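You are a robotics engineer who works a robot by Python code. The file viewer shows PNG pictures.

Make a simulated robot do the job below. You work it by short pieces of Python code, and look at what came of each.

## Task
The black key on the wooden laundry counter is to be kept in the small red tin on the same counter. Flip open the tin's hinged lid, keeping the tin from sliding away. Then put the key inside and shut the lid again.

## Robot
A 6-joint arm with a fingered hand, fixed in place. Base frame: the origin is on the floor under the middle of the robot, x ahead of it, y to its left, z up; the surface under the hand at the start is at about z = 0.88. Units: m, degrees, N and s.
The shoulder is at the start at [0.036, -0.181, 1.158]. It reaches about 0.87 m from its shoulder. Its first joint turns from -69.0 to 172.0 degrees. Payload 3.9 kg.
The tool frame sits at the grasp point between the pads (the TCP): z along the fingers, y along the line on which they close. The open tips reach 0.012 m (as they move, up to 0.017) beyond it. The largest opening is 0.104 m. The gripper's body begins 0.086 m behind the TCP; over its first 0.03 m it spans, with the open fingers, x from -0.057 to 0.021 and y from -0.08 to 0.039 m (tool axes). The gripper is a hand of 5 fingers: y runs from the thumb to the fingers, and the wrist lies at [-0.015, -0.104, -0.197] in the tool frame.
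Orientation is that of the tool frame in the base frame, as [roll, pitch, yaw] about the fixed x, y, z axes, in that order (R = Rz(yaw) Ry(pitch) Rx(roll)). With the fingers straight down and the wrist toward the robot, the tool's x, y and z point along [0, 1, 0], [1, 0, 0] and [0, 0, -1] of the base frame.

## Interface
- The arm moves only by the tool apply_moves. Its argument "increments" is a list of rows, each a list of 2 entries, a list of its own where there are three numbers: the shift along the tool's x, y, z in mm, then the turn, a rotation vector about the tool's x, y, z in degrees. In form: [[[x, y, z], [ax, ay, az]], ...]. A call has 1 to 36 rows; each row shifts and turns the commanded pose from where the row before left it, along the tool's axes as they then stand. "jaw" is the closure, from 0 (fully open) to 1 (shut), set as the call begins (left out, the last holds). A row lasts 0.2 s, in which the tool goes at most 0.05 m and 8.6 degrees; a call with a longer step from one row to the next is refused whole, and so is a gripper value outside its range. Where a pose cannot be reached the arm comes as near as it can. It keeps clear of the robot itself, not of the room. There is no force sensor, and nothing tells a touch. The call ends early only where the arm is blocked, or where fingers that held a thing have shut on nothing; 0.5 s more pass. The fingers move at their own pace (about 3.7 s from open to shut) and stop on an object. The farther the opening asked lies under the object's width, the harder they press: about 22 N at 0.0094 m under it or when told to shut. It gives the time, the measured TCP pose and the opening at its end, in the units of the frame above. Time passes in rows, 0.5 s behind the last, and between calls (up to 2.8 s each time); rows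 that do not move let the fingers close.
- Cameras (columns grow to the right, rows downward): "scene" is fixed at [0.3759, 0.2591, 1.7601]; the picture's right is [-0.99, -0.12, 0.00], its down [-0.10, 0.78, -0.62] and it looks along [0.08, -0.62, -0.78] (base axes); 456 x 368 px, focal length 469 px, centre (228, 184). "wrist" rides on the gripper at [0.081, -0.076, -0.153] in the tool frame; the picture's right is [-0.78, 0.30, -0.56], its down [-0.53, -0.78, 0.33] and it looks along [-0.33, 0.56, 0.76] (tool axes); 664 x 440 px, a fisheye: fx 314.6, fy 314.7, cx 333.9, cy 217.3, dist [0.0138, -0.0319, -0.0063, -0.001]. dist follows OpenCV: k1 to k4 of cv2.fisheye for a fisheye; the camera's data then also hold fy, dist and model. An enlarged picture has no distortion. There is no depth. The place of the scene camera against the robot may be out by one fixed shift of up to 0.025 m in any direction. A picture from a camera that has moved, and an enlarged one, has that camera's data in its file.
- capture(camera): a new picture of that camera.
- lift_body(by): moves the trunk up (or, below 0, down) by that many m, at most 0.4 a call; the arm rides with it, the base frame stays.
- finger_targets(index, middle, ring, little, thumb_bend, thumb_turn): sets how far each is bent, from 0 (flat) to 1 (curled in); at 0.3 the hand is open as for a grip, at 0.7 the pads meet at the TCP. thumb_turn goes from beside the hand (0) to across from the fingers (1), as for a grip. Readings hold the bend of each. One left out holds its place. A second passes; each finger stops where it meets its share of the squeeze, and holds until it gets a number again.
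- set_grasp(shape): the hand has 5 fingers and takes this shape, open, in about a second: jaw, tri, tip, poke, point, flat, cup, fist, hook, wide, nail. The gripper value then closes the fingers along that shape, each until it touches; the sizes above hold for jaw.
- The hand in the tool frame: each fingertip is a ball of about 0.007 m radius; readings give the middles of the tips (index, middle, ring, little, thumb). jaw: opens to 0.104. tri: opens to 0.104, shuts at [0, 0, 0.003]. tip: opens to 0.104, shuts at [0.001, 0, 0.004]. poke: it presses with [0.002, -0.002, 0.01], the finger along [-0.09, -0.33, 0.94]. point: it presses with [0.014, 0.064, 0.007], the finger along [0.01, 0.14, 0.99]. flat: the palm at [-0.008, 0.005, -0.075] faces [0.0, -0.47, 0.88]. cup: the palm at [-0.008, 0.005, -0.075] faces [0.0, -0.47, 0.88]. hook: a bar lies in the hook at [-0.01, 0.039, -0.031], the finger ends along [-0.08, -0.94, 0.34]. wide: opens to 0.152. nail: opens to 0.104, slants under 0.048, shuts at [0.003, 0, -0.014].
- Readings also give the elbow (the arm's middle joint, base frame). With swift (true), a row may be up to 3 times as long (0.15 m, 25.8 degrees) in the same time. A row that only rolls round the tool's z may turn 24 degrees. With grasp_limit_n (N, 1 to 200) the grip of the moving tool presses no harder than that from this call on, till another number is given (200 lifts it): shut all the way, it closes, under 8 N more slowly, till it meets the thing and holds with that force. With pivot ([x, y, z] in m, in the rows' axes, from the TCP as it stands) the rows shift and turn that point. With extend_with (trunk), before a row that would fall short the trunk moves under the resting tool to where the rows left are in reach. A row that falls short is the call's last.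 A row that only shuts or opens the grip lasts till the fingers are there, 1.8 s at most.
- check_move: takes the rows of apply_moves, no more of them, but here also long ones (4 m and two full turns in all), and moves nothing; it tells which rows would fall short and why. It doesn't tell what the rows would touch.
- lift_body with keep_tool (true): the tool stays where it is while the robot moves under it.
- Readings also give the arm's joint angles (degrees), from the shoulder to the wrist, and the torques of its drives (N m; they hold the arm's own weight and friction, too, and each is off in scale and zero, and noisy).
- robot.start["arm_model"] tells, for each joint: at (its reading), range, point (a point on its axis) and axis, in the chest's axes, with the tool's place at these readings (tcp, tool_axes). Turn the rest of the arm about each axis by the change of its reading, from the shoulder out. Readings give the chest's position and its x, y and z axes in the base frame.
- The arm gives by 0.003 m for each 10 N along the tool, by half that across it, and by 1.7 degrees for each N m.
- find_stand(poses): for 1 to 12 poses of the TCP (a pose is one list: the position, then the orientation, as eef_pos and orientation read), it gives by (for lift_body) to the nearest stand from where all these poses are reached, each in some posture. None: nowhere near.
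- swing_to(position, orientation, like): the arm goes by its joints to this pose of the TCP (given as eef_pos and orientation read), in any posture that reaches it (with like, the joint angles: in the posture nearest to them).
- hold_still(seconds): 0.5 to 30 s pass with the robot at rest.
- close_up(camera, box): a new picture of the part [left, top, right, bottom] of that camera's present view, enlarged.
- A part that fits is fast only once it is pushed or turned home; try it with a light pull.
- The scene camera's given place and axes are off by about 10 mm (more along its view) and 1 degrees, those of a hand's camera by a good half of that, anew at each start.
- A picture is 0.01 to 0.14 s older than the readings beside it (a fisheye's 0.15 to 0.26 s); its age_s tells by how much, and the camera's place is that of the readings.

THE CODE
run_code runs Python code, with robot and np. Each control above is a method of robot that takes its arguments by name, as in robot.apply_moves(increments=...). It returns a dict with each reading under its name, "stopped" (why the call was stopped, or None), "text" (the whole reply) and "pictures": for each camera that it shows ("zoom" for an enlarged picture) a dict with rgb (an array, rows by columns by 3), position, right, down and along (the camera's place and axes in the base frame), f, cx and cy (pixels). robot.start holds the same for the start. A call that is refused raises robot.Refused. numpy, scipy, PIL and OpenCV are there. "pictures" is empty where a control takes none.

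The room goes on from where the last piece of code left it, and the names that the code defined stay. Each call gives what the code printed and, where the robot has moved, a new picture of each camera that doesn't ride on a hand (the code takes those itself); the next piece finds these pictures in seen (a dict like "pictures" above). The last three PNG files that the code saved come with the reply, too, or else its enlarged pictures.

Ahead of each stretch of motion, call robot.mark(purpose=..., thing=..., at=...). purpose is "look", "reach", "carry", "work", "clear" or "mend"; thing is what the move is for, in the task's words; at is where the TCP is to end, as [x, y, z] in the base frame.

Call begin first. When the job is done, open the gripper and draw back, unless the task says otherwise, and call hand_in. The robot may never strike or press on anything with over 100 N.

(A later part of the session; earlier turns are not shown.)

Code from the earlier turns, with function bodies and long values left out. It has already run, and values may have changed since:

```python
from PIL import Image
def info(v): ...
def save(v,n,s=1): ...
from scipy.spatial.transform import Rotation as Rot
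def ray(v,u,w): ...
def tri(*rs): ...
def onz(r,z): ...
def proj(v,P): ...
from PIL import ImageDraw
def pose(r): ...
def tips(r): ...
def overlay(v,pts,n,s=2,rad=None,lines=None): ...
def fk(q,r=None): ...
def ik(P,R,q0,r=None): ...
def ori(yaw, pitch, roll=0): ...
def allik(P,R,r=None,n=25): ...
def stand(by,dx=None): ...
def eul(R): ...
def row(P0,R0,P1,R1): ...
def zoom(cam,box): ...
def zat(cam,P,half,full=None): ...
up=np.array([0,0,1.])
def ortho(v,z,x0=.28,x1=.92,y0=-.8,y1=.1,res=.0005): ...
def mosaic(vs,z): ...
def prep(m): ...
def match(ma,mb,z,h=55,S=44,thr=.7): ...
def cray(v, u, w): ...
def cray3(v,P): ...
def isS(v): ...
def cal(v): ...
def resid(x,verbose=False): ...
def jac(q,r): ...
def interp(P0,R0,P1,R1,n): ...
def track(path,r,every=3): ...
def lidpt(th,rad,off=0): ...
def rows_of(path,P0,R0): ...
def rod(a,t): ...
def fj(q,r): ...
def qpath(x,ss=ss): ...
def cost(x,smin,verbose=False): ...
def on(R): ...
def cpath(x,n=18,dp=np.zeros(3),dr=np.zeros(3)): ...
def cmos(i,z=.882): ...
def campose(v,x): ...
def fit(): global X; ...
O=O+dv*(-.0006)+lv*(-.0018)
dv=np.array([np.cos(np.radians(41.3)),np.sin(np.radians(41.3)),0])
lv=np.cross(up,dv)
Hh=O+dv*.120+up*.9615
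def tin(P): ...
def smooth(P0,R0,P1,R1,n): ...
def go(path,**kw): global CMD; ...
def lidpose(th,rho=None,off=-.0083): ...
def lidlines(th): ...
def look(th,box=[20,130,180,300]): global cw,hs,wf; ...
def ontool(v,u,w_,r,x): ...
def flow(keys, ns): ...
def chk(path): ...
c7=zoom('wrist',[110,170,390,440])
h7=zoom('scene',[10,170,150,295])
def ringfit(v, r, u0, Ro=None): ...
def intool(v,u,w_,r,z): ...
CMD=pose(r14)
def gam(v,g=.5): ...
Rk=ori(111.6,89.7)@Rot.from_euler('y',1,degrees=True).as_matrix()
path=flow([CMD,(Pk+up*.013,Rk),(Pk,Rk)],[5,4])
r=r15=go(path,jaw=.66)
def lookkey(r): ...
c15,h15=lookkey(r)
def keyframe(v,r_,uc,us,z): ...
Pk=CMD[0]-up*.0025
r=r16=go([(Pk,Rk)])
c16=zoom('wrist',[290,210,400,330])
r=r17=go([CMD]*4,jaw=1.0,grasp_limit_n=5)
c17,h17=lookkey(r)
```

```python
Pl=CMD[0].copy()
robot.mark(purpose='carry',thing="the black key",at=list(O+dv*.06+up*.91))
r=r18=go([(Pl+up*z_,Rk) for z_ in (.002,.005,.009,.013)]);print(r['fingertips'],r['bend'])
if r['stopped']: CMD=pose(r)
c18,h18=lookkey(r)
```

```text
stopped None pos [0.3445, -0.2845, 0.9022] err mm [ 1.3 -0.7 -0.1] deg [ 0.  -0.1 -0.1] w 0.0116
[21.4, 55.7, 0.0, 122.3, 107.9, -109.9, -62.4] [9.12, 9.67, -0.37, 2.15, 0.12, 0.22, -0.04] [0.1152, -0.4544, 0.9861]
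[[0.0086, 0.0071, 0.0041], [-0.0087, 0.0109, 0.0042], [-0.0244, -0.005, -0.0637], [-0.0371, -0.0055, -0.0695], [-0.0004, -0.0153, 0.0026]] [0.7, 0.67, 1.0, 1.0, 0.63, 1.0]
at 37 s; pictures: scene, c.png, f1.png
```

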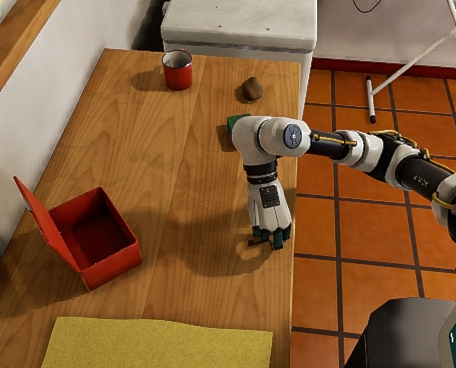

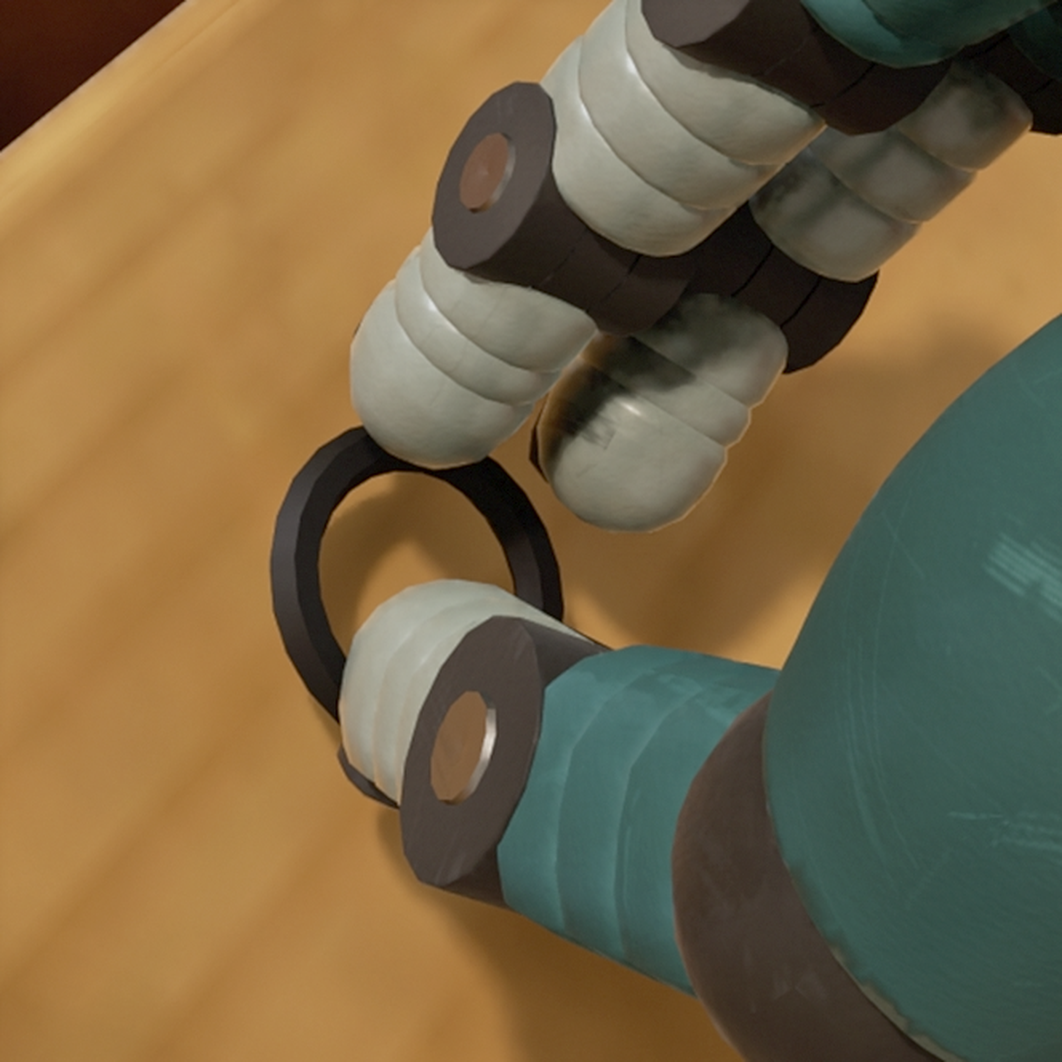

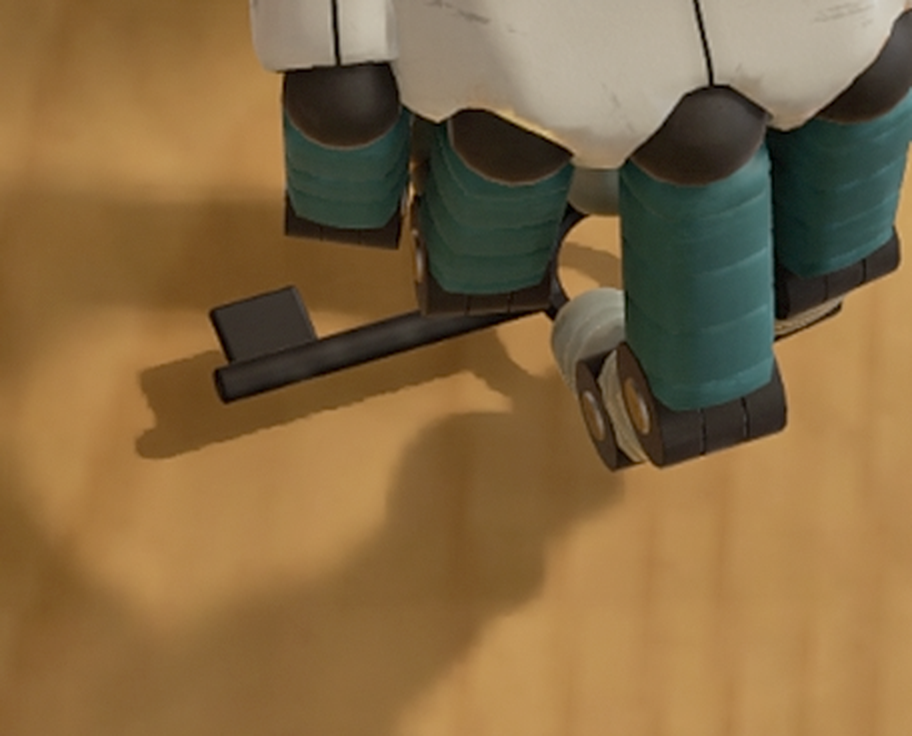

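```python
def key3d(cw,hs,r_,uc,ut,ub):
    # ring centre on the wrist ray, in the plane of the shaft seen by the scene camera
    o,Dt=ray(cal(hs),ut[0]/2,ut[1]/2);_,Db=ray(cal(hs),ub[0]/2,ub[1]/2);n=np.cross(Dt,Db)
    ow,Dw=ray(cal(cw),uc[0]/1.6,uc[1]/1.6);C=ow+Dw*((o-ow)@n)/(Dw@n)
    P,R=pose(r_);print(C.round(4).tolist(),'tool',(R.T@(C-P)).round(4).tolist(),'tips-C mm',((np.array(r_['fingertips'])[[0,1,4]]-R.T@(C-P))*1000).round(1).tolist())
key3d(c15,h15,r15,(444,554),(224,419),(425,371))
key3d(c17,h17,r17,(443,597),(220,412),(422,353))
key3d(c18,h18,r18,(418,593),(221,386),(422,329))
```

```text
[0.3427, -0.2844, 0.8831] tool [0.0013, -0.0004, 0.0099] tips-C mm [[8.3, 23.9, -6.0], [-9.9, 25.3, -5.6], [-1.8, -25.0, -7.2]]
[0.3469, -0.288, 0.8817] tool [-0.0027, -0.0051, 0.0099] tips-C mm [[11.4, 16.2, -5.8], [-6.4, 17.0, -6.9], [2.6, -16.6, -6.2]]
[0.3466, -0.287, 0.8891] tool [-0.0012, -0.0032, 0.0131] tips-C mm [[9.8, 10.3, -9.0], [-7.5, 14.1, -8.9], [0.8, -12.1, -10.5]]
at 37 s; pictures: none, as the robot has not moved
```

```python
r=r19=robot.hold_still(seconds=1.0);print(r['grip_width'],r['fingertips'],r['bend'],r['eef_pos'],r['stopped'])
c19,h19=lookkey(r)
```

```text
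0.0116 [[0.0086, 0.0071, 0.0041], [-0.0087, 0.0109, 0.0042], [-0.0244, -0.005, -0.0637], [-0.0371, -0.0055, -0.0695], [-0.0004, -0.0153, 0.0026]] [0.7, 0.67, 1.0, 1.0, 0.63, 1.0] [0.3445, -0.2844, 0.9021] None
at 38 s; pictures: scene, c.png, f1.png
```

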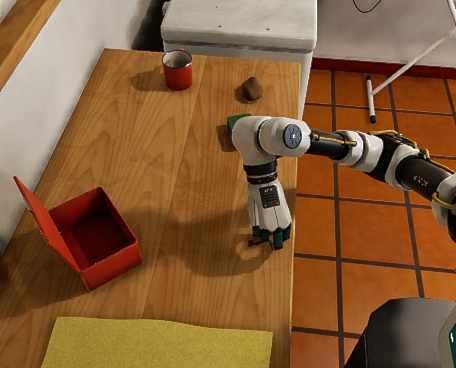

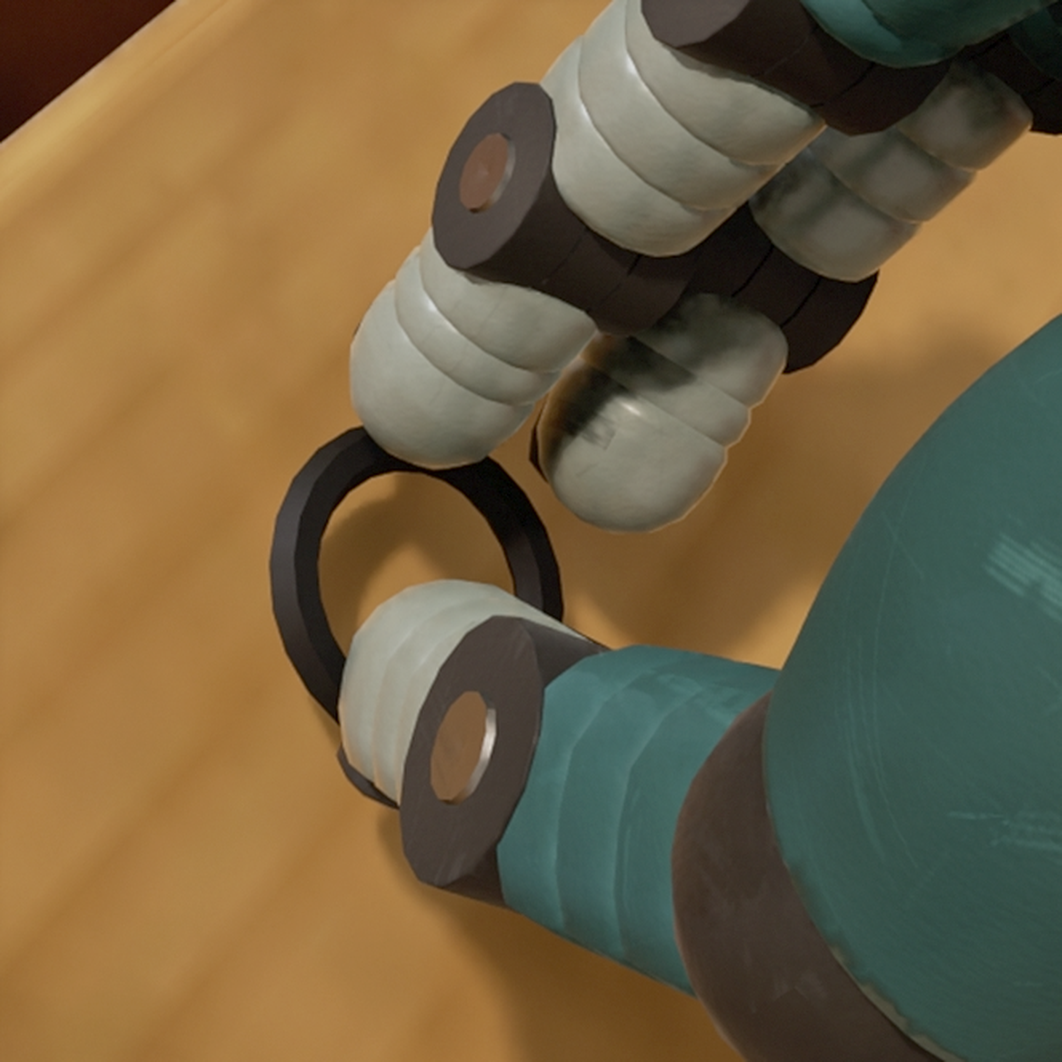

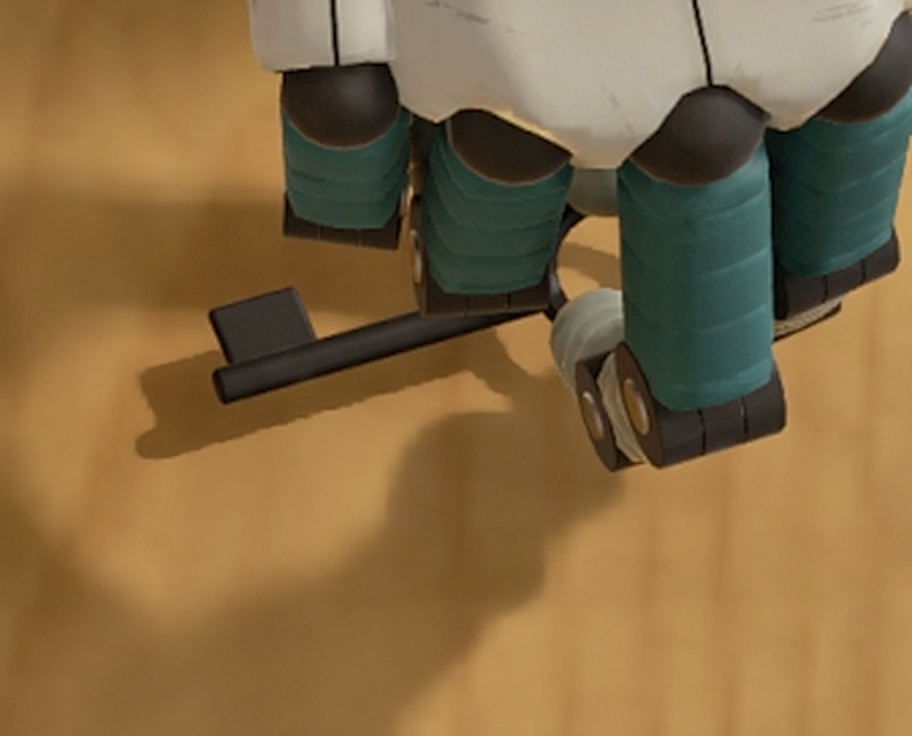

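```python
SPH=np.array([[.0086,.010,.004,.007],[-.0087,.013,.004,.007],[0,-.018,.0026,.0083],
[.008,.022,-.008,.008],[.010,.032,-.032,.0095],[.012,.015,-.07,.012],[-.009,.031,-.006,.008],[-.007,.048,-.033,.0095],[-.007,.038,-.055,.0095],[-.007,.028,-.077,.012],
[-.028,.025,-.025,.009],[-.048,.015,-.033,.009],[-.028,.027,-.07,.011],[-.047,.02,-.068,.011],[-.04,-.008,-.05,.009],
[0,-.028,-.016,.0095],[0,-.034,-.05,.012],[0,-.030,-.068,.016],[0,-.027,-.087,.014],[-.045,-.03,-.1,.012],[-.045,-.068,-.122,.012],[.01,-.068,-.122,.012],[.081,-.076,-.153,.025]])
KEY=np.array([[.0095,-.003,.013,.0025],[-.001,.0075,.013,.0025],[-.001,-.0135,.013,.0025],[-.057,.003,.014,.0025],[-.055,-.009,.014,.002]])
def clear(P,R,S=np.vstack([SPH,KEY])):
    Q=P+S[:,:3]@R.T;dd=(Q-O)@dv;ll=(Q-O)@lv;zz=Q[:,2]
    h=np.minimum(np.minimum(dd-.003,.117-dd),.082-np.abs(ll));ab=np.maximum(zz-.9605,0)
    hh=np.where(ab>0,np.maximum(np.abs(h+.0015)-.0015,0),h)
    c=np.where(ab>0,np.hypot(hh,ab),h)
    t=np.radians(98);nl=-((Q-Hh)@(dv*np.sin(t)+up*np.cos(t)))-.002
    return np.minimum(c,np.where((zz>.96)&(zz<1.105),nl,1))-S[:,3]
def keyz(P,R): return (P+KEY[:,:3]@R.T)[:,2]-KEY[:,3]
qin=np.array([70,8,0,45,32,-76,-40.])
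for yaw,pit,rl in ((41,90,0),(41,85,0),(41,80,0),(30,85,0),(20,85,0),(50,85,0),(55,85,-8),(10,88,0),(-10,88,0),(-25,88,0)):
    R=ori(yaw,pit)@Rot.from_euler('y',rl,degrees=True).as_matrix()
    for gap in (.004,.015):
        z=.883+gap-keyz(np.zeros(3),R).min()
        best=max((clear(O+dv*a_+lv*b_+up*z,R).min()-1e-3*abs(b_-.02),a_,b_) for a_ in np.arange(.02,.09,.001) for b_ in np.arange(-.01,.05,.005))
        P=O+dv*best[1]+lv*best[2]+up*z;q,e_=ik(P,R,qin,r19);q2,e2=ik(np.r_[P[:2],1.0],R,qin,r19)
        print(yaw,pit,rl,gap,np.round(best,4),round(z,3),q.round(0),round(e_,1),q2.round(0),round(e2,1))
rim=[[O+dv*a_+lv*b_+up*z_ for a_,b_ in ((.003,.082),(.117,.082),(.117,-.082),(.003,-.082),(.003,.082))] for z_ in (.9605,.883)]
overlay(cal(dict(h7,rgb=gam(h7,.6))),[],'f1',2.4,lines=rim);overlay(cal(dict(c7,rgb=gam(c7,.5))),[],'c',1.7,lines=rim+lidlines(98))
```

```text
41 90 0 0.004 [0.005 0.054 0.02 ] 0.904 [ 63.   7.   0.  61.  29. -90. -38.] 0.0 [ 72.   7.   0.  62.  29. -99. -34.] 0.0
41 90 0 0.015 [0.005 0.054 0.02 ] 0.914 [ 64.   7.   0.  62.  29. -91. -38.] 0.0 [ 72.   7.   0.  62.  29. -99. -34.] 0.0
41 85 0 0.004 [0.005 0.058 0.02 ] 0.904 [ 60.   8.   0.  65.  34. -88. -38.] 0.0 [ 69.   8.   0.  67.  33. -97. -33.] 0.0
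41 85 0 0.015 [0.005 0.058 0.02 ] 0.915 [ 61.   8.   0.  66.  33. -89. -37.] 0.0 [ 69.   8.   0.  67.  33. -97. -33.] 0.0
41 80 0 0.004 [0.003 0.063 0.02 ] 0.905 [ 58.   9.   0.  68.  38. -84. -38.] 0.0 [ 66.   9.   0.  70.  37. -93. -32.] 0.0
41 80 0 0.015 [0.004 0.062 0.02 ] 0.916 [ 58.   9.   0.  69.  38. -86. -37.] 0.0 [ 66.  10.   0.  71.  38. -93. -32.] 0.0
30 85 0 0.004 [0.006 0.059 0.02 ] 0.904 [ 57.   6.   0.  71.  25. -85. -27.] 0.0 [ 66.   6.   0.  72.  25. -95. -23.] 0.0
30 85 0 0.015 [0.006 0.059 0.02 ] 0.915 [ 58.   6.   0.  71.  25. -86. -27.] 0.0 [ 66.   6.   0.  72.  25. -95. -23.] 0.0
20 85 0 0.004 [0.008 0.06  0.02 ] 0.904 [ 55.   3.   0.  74.  17. -83. -18.] 0.0 [ 64.   3.   0.  75.  16. -94. -15.] 0.0
20 85 0 0.015 [0.008 0.059 0.02 ] 0.915 [ 55.   4.   0.  75.  17. -85. -17.] 0.0 [ 64.   4.   0.  75.  17. -94. -15.] 0.0
50 85 0 0.004 [0.004 0.057 0.02 ] 0.904 [ 64.   9.   0.  58.  39. -90. -47.] 0.0 [ 72.   9.   0.  60.  39. -98. -42.] 0.0
50 85 0 0.015 [0.004 0.057 0.02 ] 0.915 [ 65.   9.   0.  59.  39. -91. -47.] 0.0 [ 72.   9.   0.  60.  39. -98. -42.] 0.0
55 85 -8 0.004 [0.004 0.059 0.02 ] 0.904 [ 61.   8.   0.  65.  36. -89. -53.] 0.0 [ 69.   8.   0.  66.  36. -98. -48.] 0.0
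55 85 -8 0.015 [0.004 0.059 0.02 ] 0.915 [ 61.   8.   0.  65.  36. -90. -52.] 0.0 [ 69.   8.   0.  66.  36. -98. -48.] 0.0
10 88 0 0.004 [0.013 0.058 0.02 ] 0.903 [ 55.   1.   0.  73.   7. -84.  -9.] 0.0 [ 65.   1.   0.  74.   7. -94.  -8.] 0.0
10 88 0 0.015 [0.013 0.058 0.02 ] 0.914 [ 56.   1.   0.  73.   7. -85.  -9.] 0.0 [ 65.   1.   0.  74.   7. -94.  -8.] 0.0
-10 88 0 0.004 [0.013 0.067 0.02 ] 0.903 [ 55.  -5.   0.  69. -11. -81.  11.] 0.0 [ 65.  -5.   0.  70. -11. -91.   9.] 0.0
-10 88 0 0.015 [0.013 0.067 0.02 ] 0.914 [ 56.  -5.   0.  70. -11. -82.  10.] 0.0 [ 65.  -5.   0.  70. -11. -91.   9.] 0.0
-25 88 0 0.004 [0.002 0.061 0.02 ] 0.903 [ 56.  -8.   0.  67. -23. -82.  25.] 0.0 [ 65.  -8.   0.  68. -22. -92.  22.] 0.0
-25 88 0 0.015 [0.003 0.062 0.02 ] 0.914 [ 57.  -8.   0.  67. -23. -83.  25.] 0.0 [ 65.  -8.   0.  67. -22. -92.  22.] 0.0
at 38 s; pictures: f1.png, c.png
```

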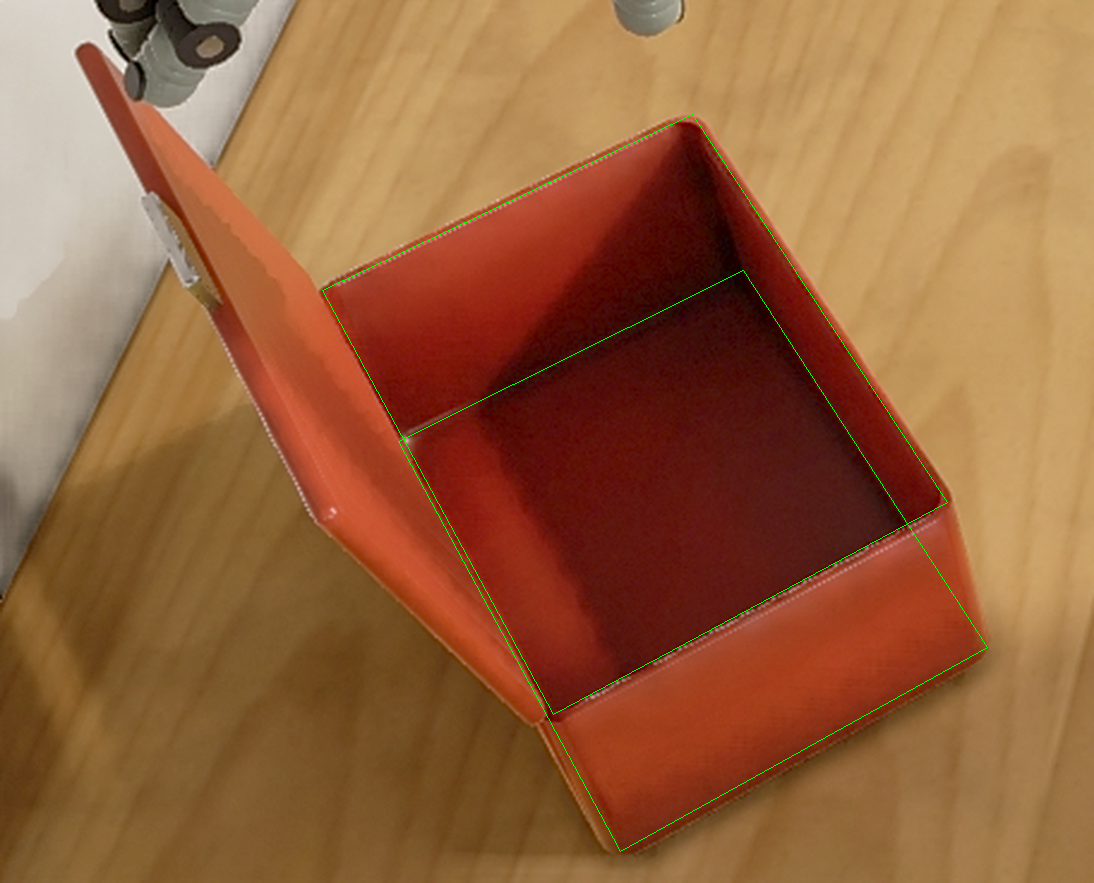

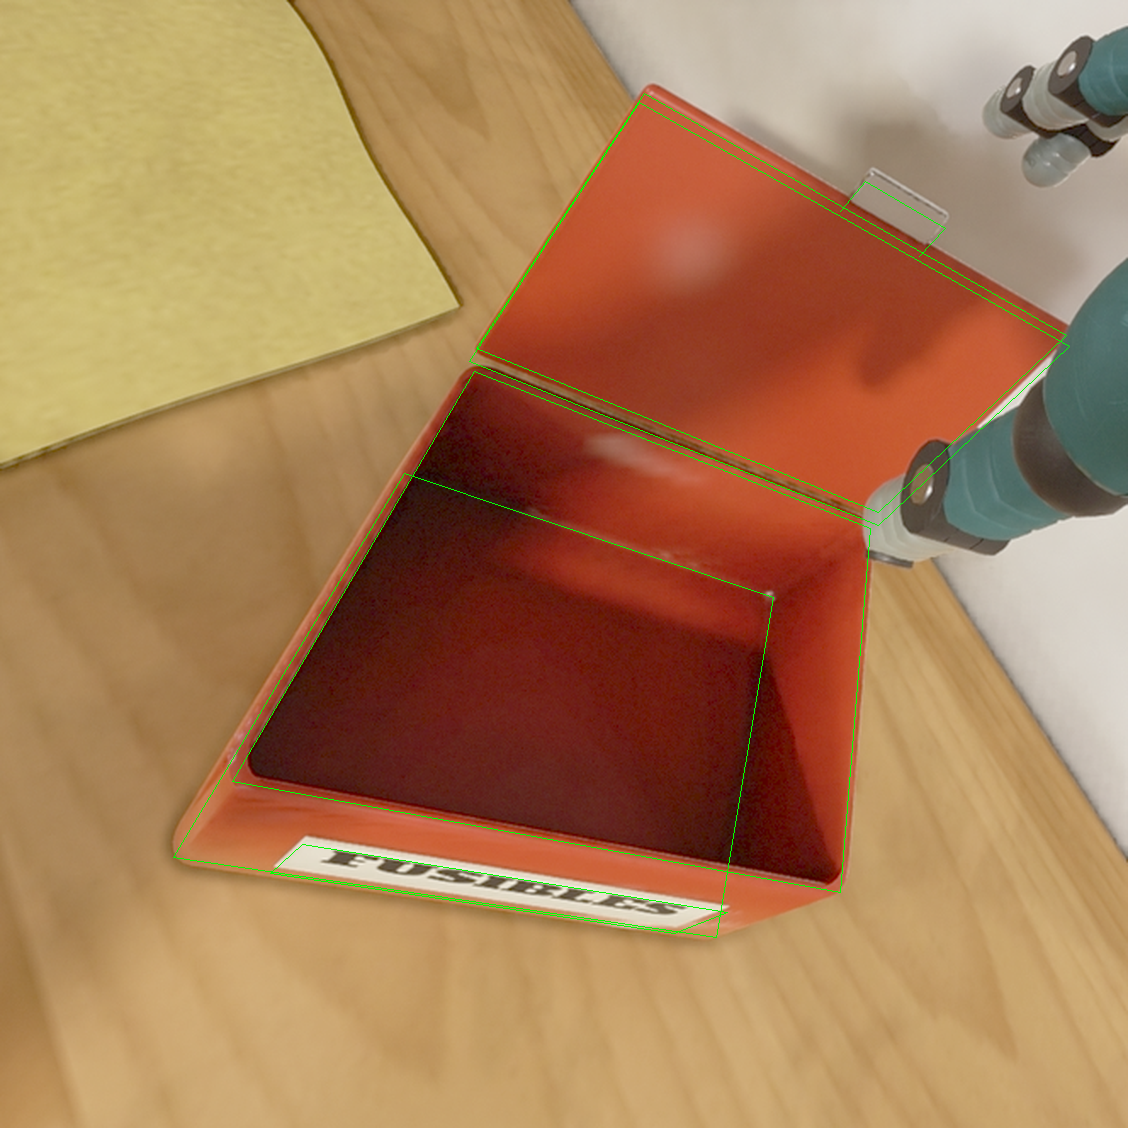

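```python
Rin=ori(10,88);Pin=O+dv*.058+lv*.02+up*.903
Pab=np.r_[Pin[:2],.998]
keys=[CMD,(np.array([.385,-.287,.935]),ori(93,88)),(np.array([.53,-.275,.992]),ori(46,84)),(Pab,Rin)]
pathC=flow(keys,[7,10,11]);chk(pathC);track(pathC,r19,2)
print([round(clear(P,R).min(),3) for P,R in pathC[15:]])
```

```text
rows 28 max step 20.652438897624624 5.27300746267375
every row is in reach
fingertips at the last pose, as now bent (base frame): [[0.695, -0.204, 0.994], [0.702, -0.22, 0.994], [0.687, -0.239, 1.062], [0.687, -0.251, 1.068], [0.675, -0.216, 0.995]]
   1 [  22.   57.    0.  121.  108. -108.  -62.] 0.0 det -0.47 [ 0.115 -0.458  0.991]
   3 [  23.   58.    0.  120.  108. -105.  -58.] 0.0 det -0.47 [ 0.117 -0.462  0.999]
   5 [  24.   59.    0.  119.  108. -102.  -53.] 0.0 det -0.47 [ 0.12  -0.465  1.005]
   7 [ 26.  58.   0. 118. 106. -99. -48.] 0.0 det -0.49 [ 0.125 -0.463  1.006]
   9 [ 29.  56.   0. 117. 101. -97. -41.] 0.0 det -0.51 [ 0.137 -0.456  1.001]
   11 [ 33.  52.   0. 116.  94. -97. -32.] 0.0 det -0.55 [ 0.157 -0.442  0.99 ]
   13 [ 37.  46.   0. 114.  84. -98. -24.] 0.0 det -0.61 [ 0.182 -0.418  0.976]
   15 [  41.   38.    0.  112.   73. -101.  -18.] 0.0 det -0.68 [ 0.212 -0.386  0.964]
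   17 [  45.   30.    0.  109.   60. -104.  -15.] 0.0 det -0.77 [ 0.24  -0.349  0.956]
   19 [  50.   21.    0.  103.   44. -106.  -14.] 0.0 det -0.91 [ 0.273 -0.298  0.956]
   21 [  55.   12.    0.   95.   29. -104.  -14.] 0.0 det -1.12 [ 0.301 -0.25   0.969]
   23 [  59.    6.    0.   85.   17. -100.  -12.] 0.0 det -1.32 [ 0.32  -0.214  0.987]
   25 [ 63.   2.   0.  77.   9. -96.  -9.] 0.0 det -1.43 [ 0.331 -0.192  1.005]
   27 [ 65.   1.   0.  74.   7. -94.  -8.] 0.0 det -1.46 [ 0.335 -0.185  1.013]
[np.float64(0.084), np.float64(0.074), np.float64(0.064), np.float64(0.052), np.float64(0.042), np.float64(0.032), np.float64(0.022), np.float64(0.021), np.float64(0.02), np.float64(0.02), np.float64(0.023), np.float64(0.026), np.float64(0.024)]
at 38 s; pictures: scene
```

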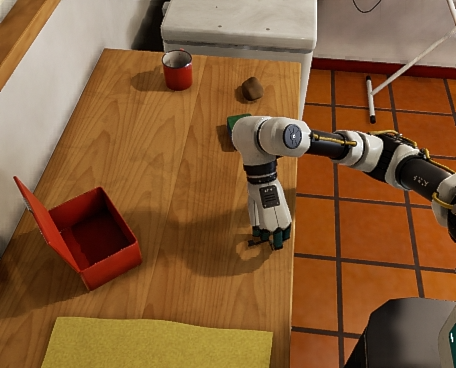

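```python
robot.mark(purpose='carry',thing="the black key",at=list(Pin))
r=r20=go(pathC);print(r['fingertips'],r['bend'])
if r['stopped']: CMD=pose(r)
W20=robot.capture(camera='wrist')['pictures']['wrist'];save(gam(W20,.7),'w',1.8)
h20=zoom('scene',[10,125,170,295]);P,R=pose(r)
def oversph(v,r,n,s=2.4):
    P,R=pose(r);v=cal(v);im=Image.fromarray(gam(v,.7));im=im.resize((int(im.width*s),int(im.height*s)),Image.LANCZOS);D=ImageDraw.Draw(im)
    for sp in np.vstack([SPH,KEY]):
        Q=P+R@sp[:3];u=proj(v,Q)*s;rr=sp[3]*v['f']/((Q-v['position'])@v['along'])*s;D.ellipse([u[0]-rr,u[1]-rr,u[0]+rr,u[1]+rr],outline=(0,255,255))
    im.save(n+'.png')
oversph(h20,r,'f1')
```

```text
stopped None pos [0.6882, -0.2127, 0.9988] err mm [-1.4  1.   0.8] deg [-0.1  0.2  0.1] w 0.0116
[64.5, 0.3, 0.0, 74.8, 6.5, -94.9, -7.3] [18.78, -0.59, -0.34, 6.12, -0.49, 0.78, -0.02] [0.3358, -0.1824, 1.0149]
[[0.0086, 0.0071, 0.0041], [-0.0087, 0.0109, 0.0042], [-0.0244, -0.005, -0.0637], [-0.0371, -0.0055, -0.0695], [-0.0004, -0.0153, 0.0026]] [0.7, 0.67, 1.0, 1.0, 0.63, 1.0]
at 43 s; pictures: scene, w.png, f1.png
```

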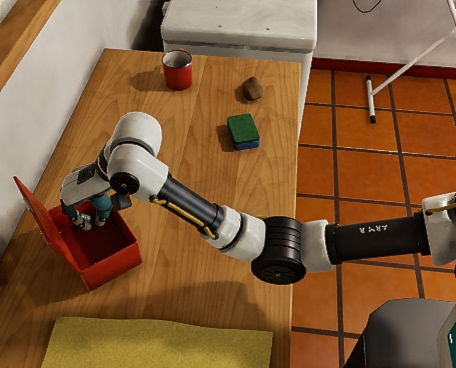

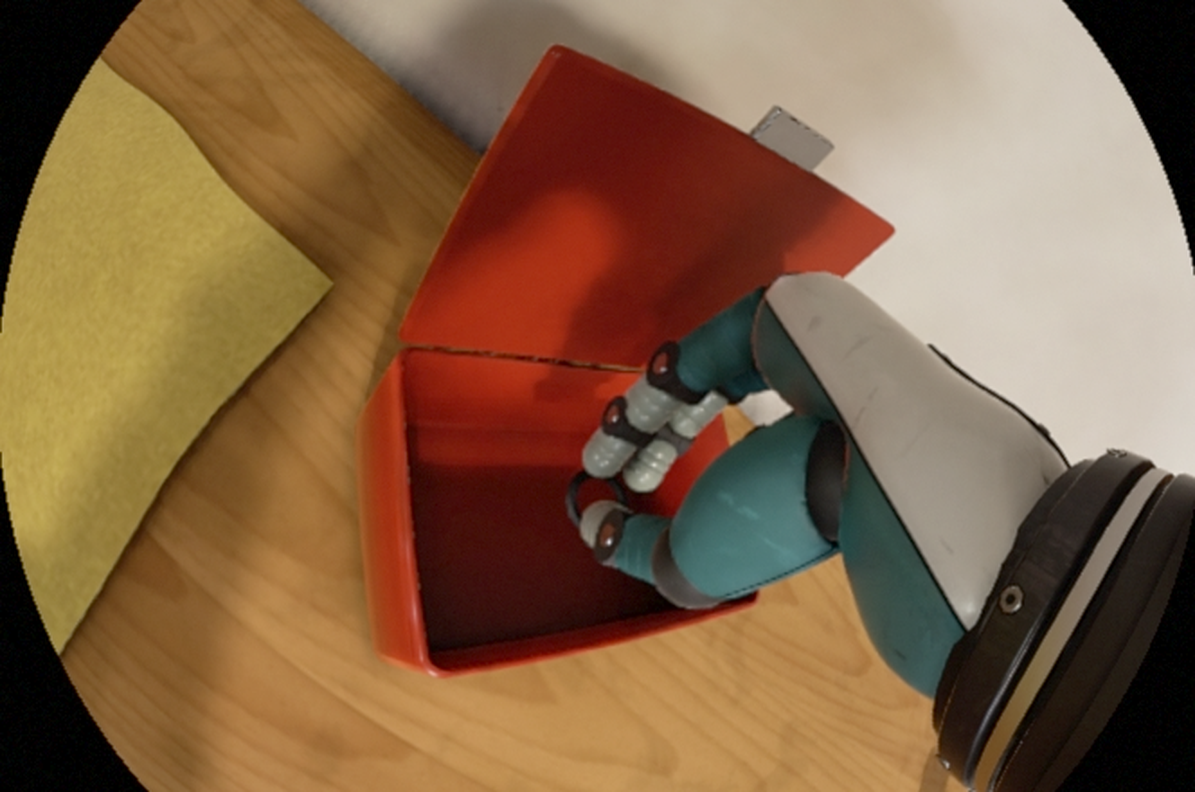

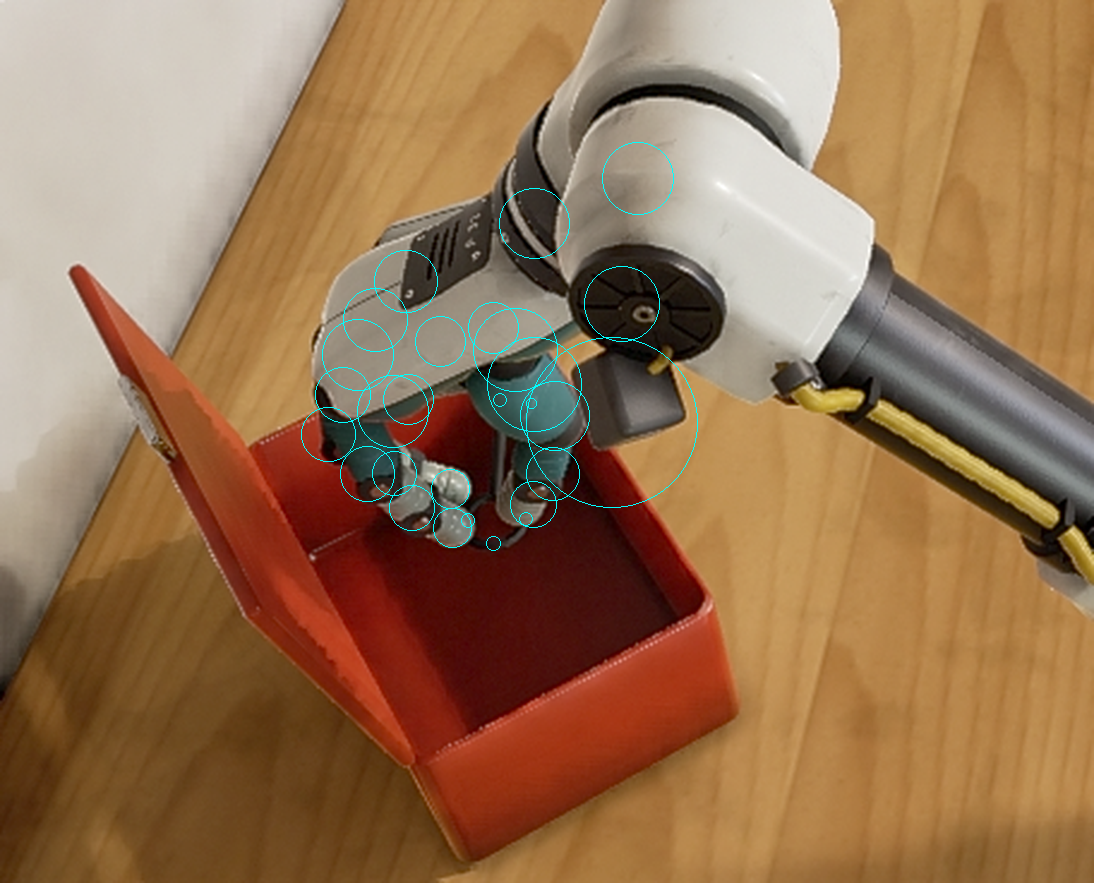

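```python
Pin=O+dv*.059+lv*.02+up*.9005
path=smooth(*CMD,Pin,Rin,9);chk(path);track(path,r20,9);print(min(clear(P,R).min() for P,R in path))
r=r21=go(path);print(r['fingertips'])
if not r['stopped']:
    robot.mark(purpose='clear',thing="the black key",at=list(Pin))
    r=r22=go([CMD],jaw=.77);print(r['fingertips'])
cw=zoom('wrist',[230,150,450,400]);save(gam(cw,.5),'c',1.6)
h22=zoom('scene',[10,145,170,295]);save(gam(h22,.6),'f1',2.4)
```

```text
rows 9 max step 16.183978733200025 4.0311445603826337e-16
every row is in reach
fingertips at the last pose, as now bent (base frame): [[0.696, -0.203, 0.896], [0.703, -0.22, 0.897], [0.688, -0.238, 0.964], [0.689, -0.25, 0.97], [0.676, -0.215, 0.898]]
   8 [ 55.   1.   0.  73.   7. -84.  -9.] 0.0 det -1.46 [ 0.308 -0.184  0.963]
0.012131660615060458
stopped None pos [0.6899, -0.2133, 0.9001] err mm [-0.5 -0.2 -0.4] deg [-0.1  0.1  0.2] w 0.0116
[54.8, 0.3, 0.0, 73.4, 6.6, -83.9, -8.5] [18.05, 0.47, -0.75, 6.58, -0.42, 0.81, -0.04] [0.3065, -0.1843, 0.9633]
[[0.0086, 0.0071, 0.0041], [-0.0087, 0.0109, 0.0042], [-0.0244, -0.005, -0.0637], [-0.0371, -0.0055, -0.0695], [-0.0004, -0.0153, 0.0026]]
stopped None pos [0.6899, -0.2134, 0.9003] err mm [-0.5 -0.3 -0.2] deg [-0.1  0.1  0.2] w 0.0235
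[54.8, 0.3, 0.0, 73.4, 6.6, -83.9, -8.5] [18.24, 0.04, -0.59, 6.49, -0.49, 0.75, -0.08] [0.3065, -0.1843, 0.9633]
[[0.0082, 0.018, 0.0042], [-0.0094, 0.0191, 0.0034], [-0.0248, -0.0065, -0.056], [-0.0373, -0.0075, -0.0619], [0.0001, -0.0185, 0.0034]]
at 47 s; pictures: scene, c.png, f1.png
```

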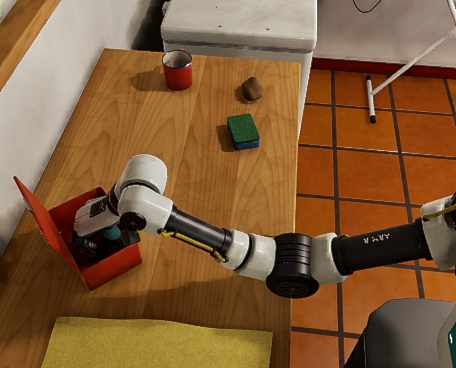

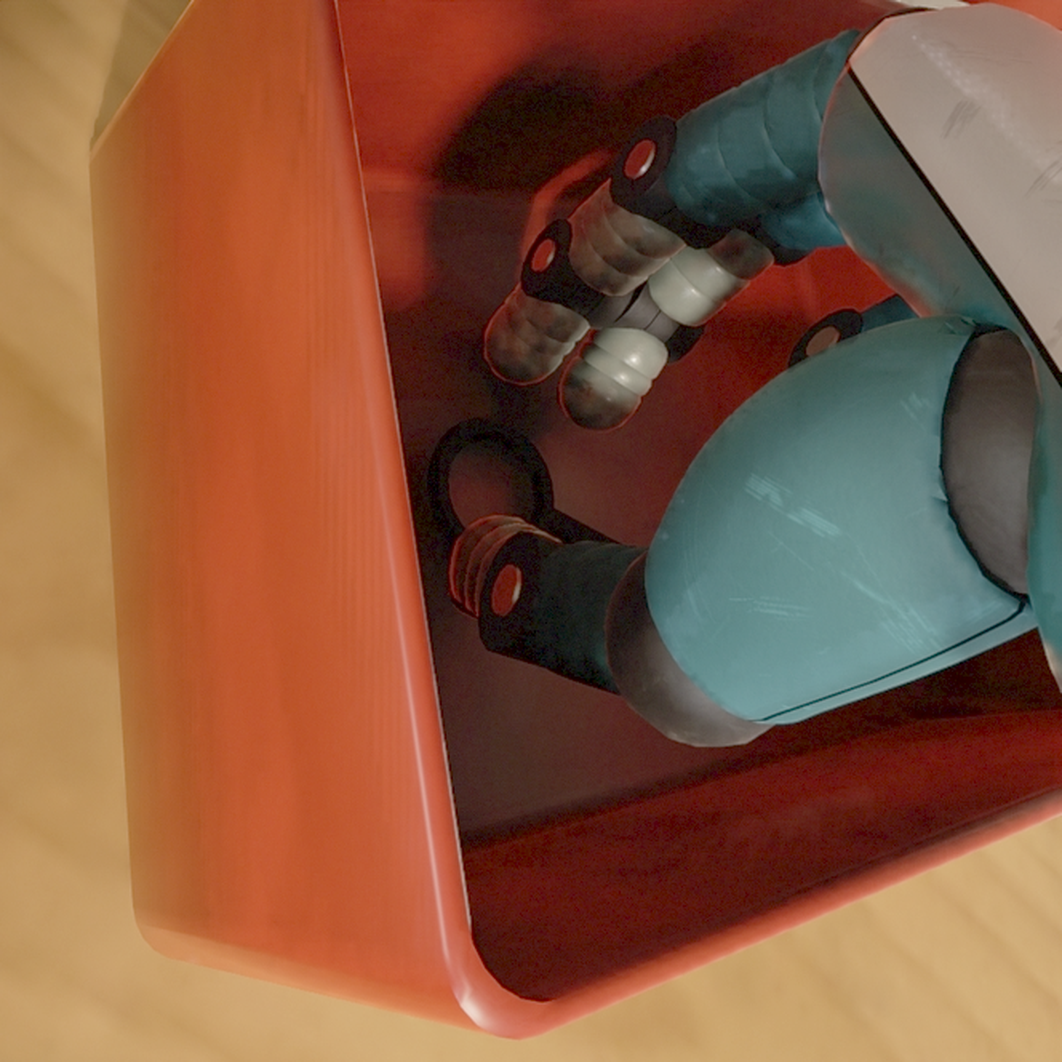

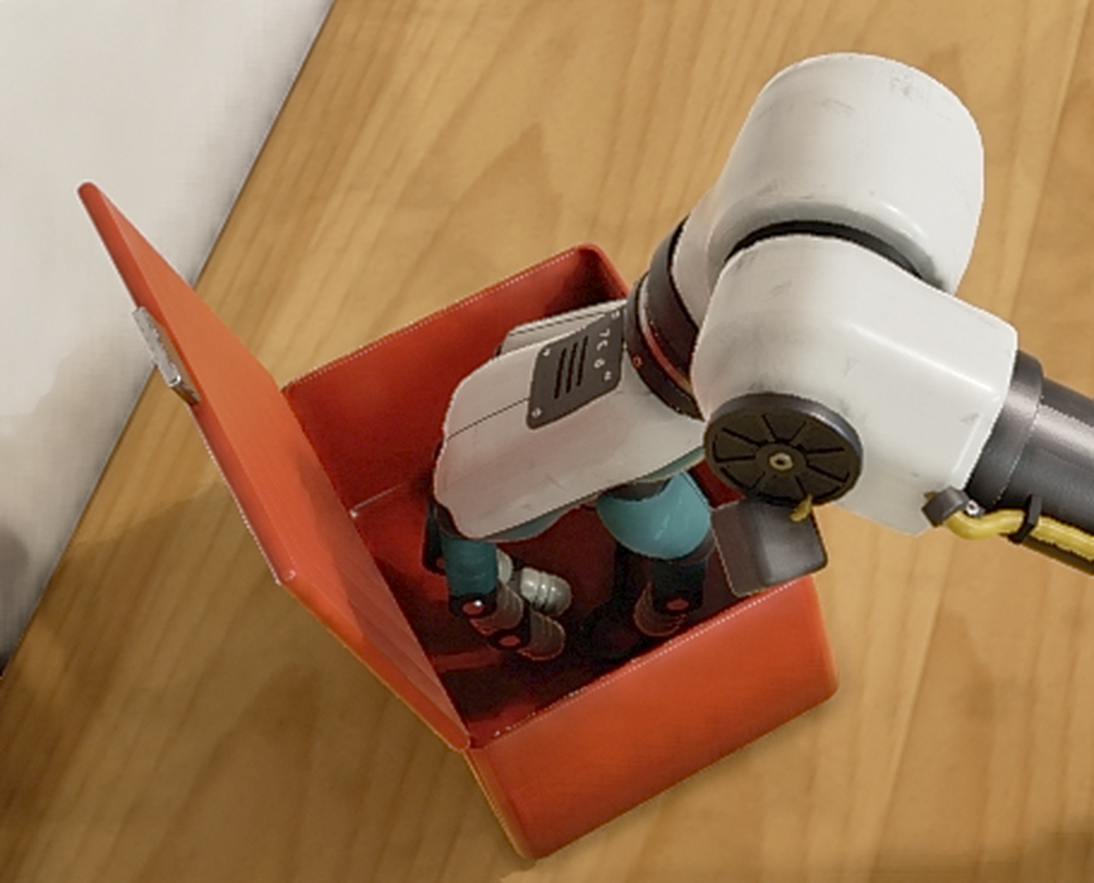

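```python
for obs in (((h7,190/2.4,283/2.4),(c7,872/1.7,169/1.7),(W20,776/1.8,106/1.8)),((h7,147/2.4,194/2.4),(c7,948/1.7,215/1.7),(W20,833/1.8,146/1.8))):
    P,er=tri(*[ray(cal(v),u,w_) for v,u,w_ in obs]);print(tin(P),er)
print(tin(lidpt(98,.134,.002)))
FF=np.mean(np.array(r22['fingertips'])[:2],0);TH=np.array(r22['fingertips'][4])
SPH2=SPH.copy();SPH2[:3,:3]=np.array(r22['fingertips'])[[0,1,4]];SPH2[[3,6],1]+=.005;SPH2[[4,7],1]+=.003
def shutpose(th,dr=0,dn=0):
    R=ori(np.interp(th,[0,98],[40,38]),np.interp(th,[0,12,98],[42,42,70]))
    return lidpt(th,np.interp(th,[0,8,60,98],[.108,.110,.117,.118])+dr,.012+dn)-R@FF,R
def boxd(Q,lo,hi): return np.linalg.norm(np.maximum(np.maximum(np.array(lo)-Q,Q-np.array(hi)),0),axis=1)
def lidclear(P,R,th):
    Q=P+SPH2[:,:3]@R.T-Hh;t=np.radians(th);L=np.c_[Q@(-dv*np.cos(t)+up*np.sin(t)),Q@lv,Q@(dv*np.sin(t)+up*np.cos(t))]
    ex=.003*np.sin(t)
    return np.minimum(boxd(L,[0,-.085,-.001],[.12+ex,.085,.005]),boxd(L,[.12,-.016,0],[.134+ex,.016,.004]))-SPH2[:,3]
def bodyclear(P,R):
    Q=P+SPH2[:,:3]@R.T-O;L=np.c_[Q@dv,Q@lv,Q[:,2]]
    return np.min([boxd(L,[a0,b0,.88],[a1,b1,.9605]) for a0,a1,b0,b1 in ((0,.003,-.085,.085),(.117,.12,-.085,.085),(0,.12,.082,.085),(0,.12,-.085,-.082))],0)-SPH2[:,3]
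Pt,Rt=shutpose(98,.056,.006)
keys=[CMD,(np.r_[Pin[:2],.985],Rin),(O+dv*.072+lv*.008+up*1.112,ori(30,74)),(Pt,Rt)]
pathU=flow(keys,[5,5,4]);pathD=smooth(Pt,Rt,*shutpose(98,0,.006),4)
pathS=[shutpose(t) for t in (98,95,90,83,75,66,57,48,39,30,22,15,9,5,2.5,1,0)]
chk(pathU+pathD+pathS);track(pathU+pathD+pathS,r22,4)
print([(round(float(lidclear(P,R,98).min()),3),round(float(bodyclear(P,R).min()),3)) for P,R in pathU+pathD])
for t in (98,75,48,22,9,5,0):
    P,R=shutpose(t);c_=lidclear(P,R,t);print(t,c_[:3],c_[3:].min().round(3),c_[3:].argmin()+3,bodyclear(P,R).min().round(3),tin(P+R@TH))
```

```text
[[0.1443, 0.0161, 1.097]] [0.0008, 0.0003, 0.0009]
[[0.1435, -0.0149, 1.0972]] [0.0007, 0.0003, 0.001]
[[0.1406, -0.0, 1.0939]]
rows 35 max step 31.296161483949597 6.503856872015737
every row is in reach
fingertips at the last pose, as now bent (base frame): [[0.663, -0.251, 0.973], [0.674, -0.264, 0.973], [0.637, -0.317, 0.994], [0.641, -0.329, 0.997], [0.649, -0.274, 0.946]]
   3 [ 61.   1.   0.  75.   7. -91.  -8.] 0.0 det -1.46 [ 0.326 -0.184  0.992]
   7 [ 70.   5.   0.  76.  21. -96. -14.] 0.0 det -1.39 [ 0.349 -0.21   1.044]
   11 [ 81.   7.   0.  59.  35. -88. -27.] 0.0 det -1.28 [ 0.364 -0.222  1.106]
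   15 [ 84.   6.   0.  50.  37. -81. -33.] 0.0 det -1.10 [ 0.367 -0.213  1.118]
   19 [ 77.   8.   0.  59.  39. -82. -32.] 0.0 det -1.25 [ 0.358 -0.224  1.079]
   23 [ 62.  18.   0.  81.  54. -80. -28.] 0.0 det -1.27 [ 0.317 -0.28   1.008]
   27 [ 44.  31.   0.  92.  75. -62. -32.] 0.0 det -0.97 [ 0.237 -0.349  0.953]
   31 [ 36.  34.   0.  91.  88. -52. -44.] 0.0 det -0.84 [ 0.201 -0.367  0.937]
   34 [ 35.  34.   0.  90.  89. -52. -46.] 0.0 det -0.85 [ 0.199 -0.366  0.935]
[(0.02, 0.01), (0.013, 0.01), (0.013, 0.015), (0.016, 0.025), (0.019, 0.037), (0.022, 0.053), (0.025, 0.078), (0.03, 0.106), (0.036, 0.13), (0.04, 0.144), (0.034, 0.148), (0.023, 0.148), (0.022, 0.149), (0.017, 0.15), (0.01, 0.142), (0.007, 0.123), (0.006, 0.103), (0.006, 0.095)]
98 [ 0.    -0.     0.012] 0.002 3 0.096 [[0.1135, 0.0027, 1.0644]]
75 [-0.     0.     0.015] 0.006 3 0.104 [[0.0682, 0.0023, 1.0613]]
48 [-0.     0.     0.015] 0.009 3 0.067 [[0.0217, 0.0019, 1.0337]]
22 [-0.001  0.001  0.013] 0.012 3 0.021 [[-0.0058, 0.0015, 0.9887]]
9 [-0.001  0.001  0.011] 0.013 3 0.004 [[-0.012, 0.0013, 0.9633]]
5 [-0.001  0.001  0.009] 0.013 3 0.005 [[-0.0129, 0.0013, 0.9557]]
0 [-0.001  0.001  0.007] 0.012 15 0.005 [[-0.0131, 0.0013, 0.9462]]
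at 47 s; pictures: scene
```

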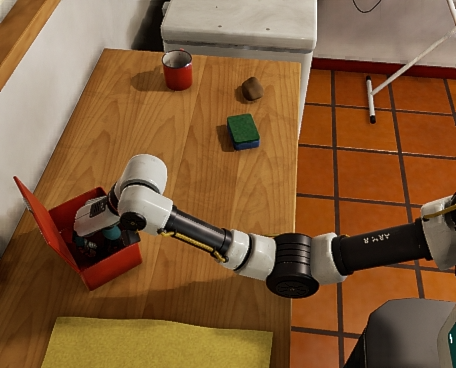

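```python
Pt,Rt=shutpose(99.3,.056,.006)
keys=[CMD,(np.r_[Pin[:2],.985],Rin),(O+dv*.072+lv*.008+up*1.112,ori(30,74)),(Pt,Rt)]
path=flow(keys,[5,5,4])+smooth(Pt,Rt,*shutpose(99.3,0,.006),4)
robot.mark(purpose='reach',thing="the tin's hinged lid",at=list(path[-1][0]))
r=r23=go(path);print(tin(tips(r)))
h23=zoom('scene',[0,135,170,295]);save(gam(h23,.55),'f1',2.4)
cw=zoom('wrist',[200,170,450,420]);save(gam(cw,.6),'c',1.4)
```

```text
stopped None pos [0.7631, -0.175, 1.0732] err mm [ 1.2 -0.4  0.9] deg [-0.  -0.  -0.2] w 0.0236
[79.5, 5.6, 0.0, 53.1, 36.8, -80.3, -33.3] [20.6, 0.53, -0.44, 6.18, 0.05, 0.82, -0.13] [0.3621, -0.2155, 1.0958]
[[0.1575, 0.0078, 1.0754], [0.1573, -0.0098, 1.0766], [0.1119, -0.023, 1.1221], [0.1086, -0.035, 1.1289], [0.1208, 0.0022, 1.0639]]
at 51 s; pictures: scene, f1.png, c.png
```

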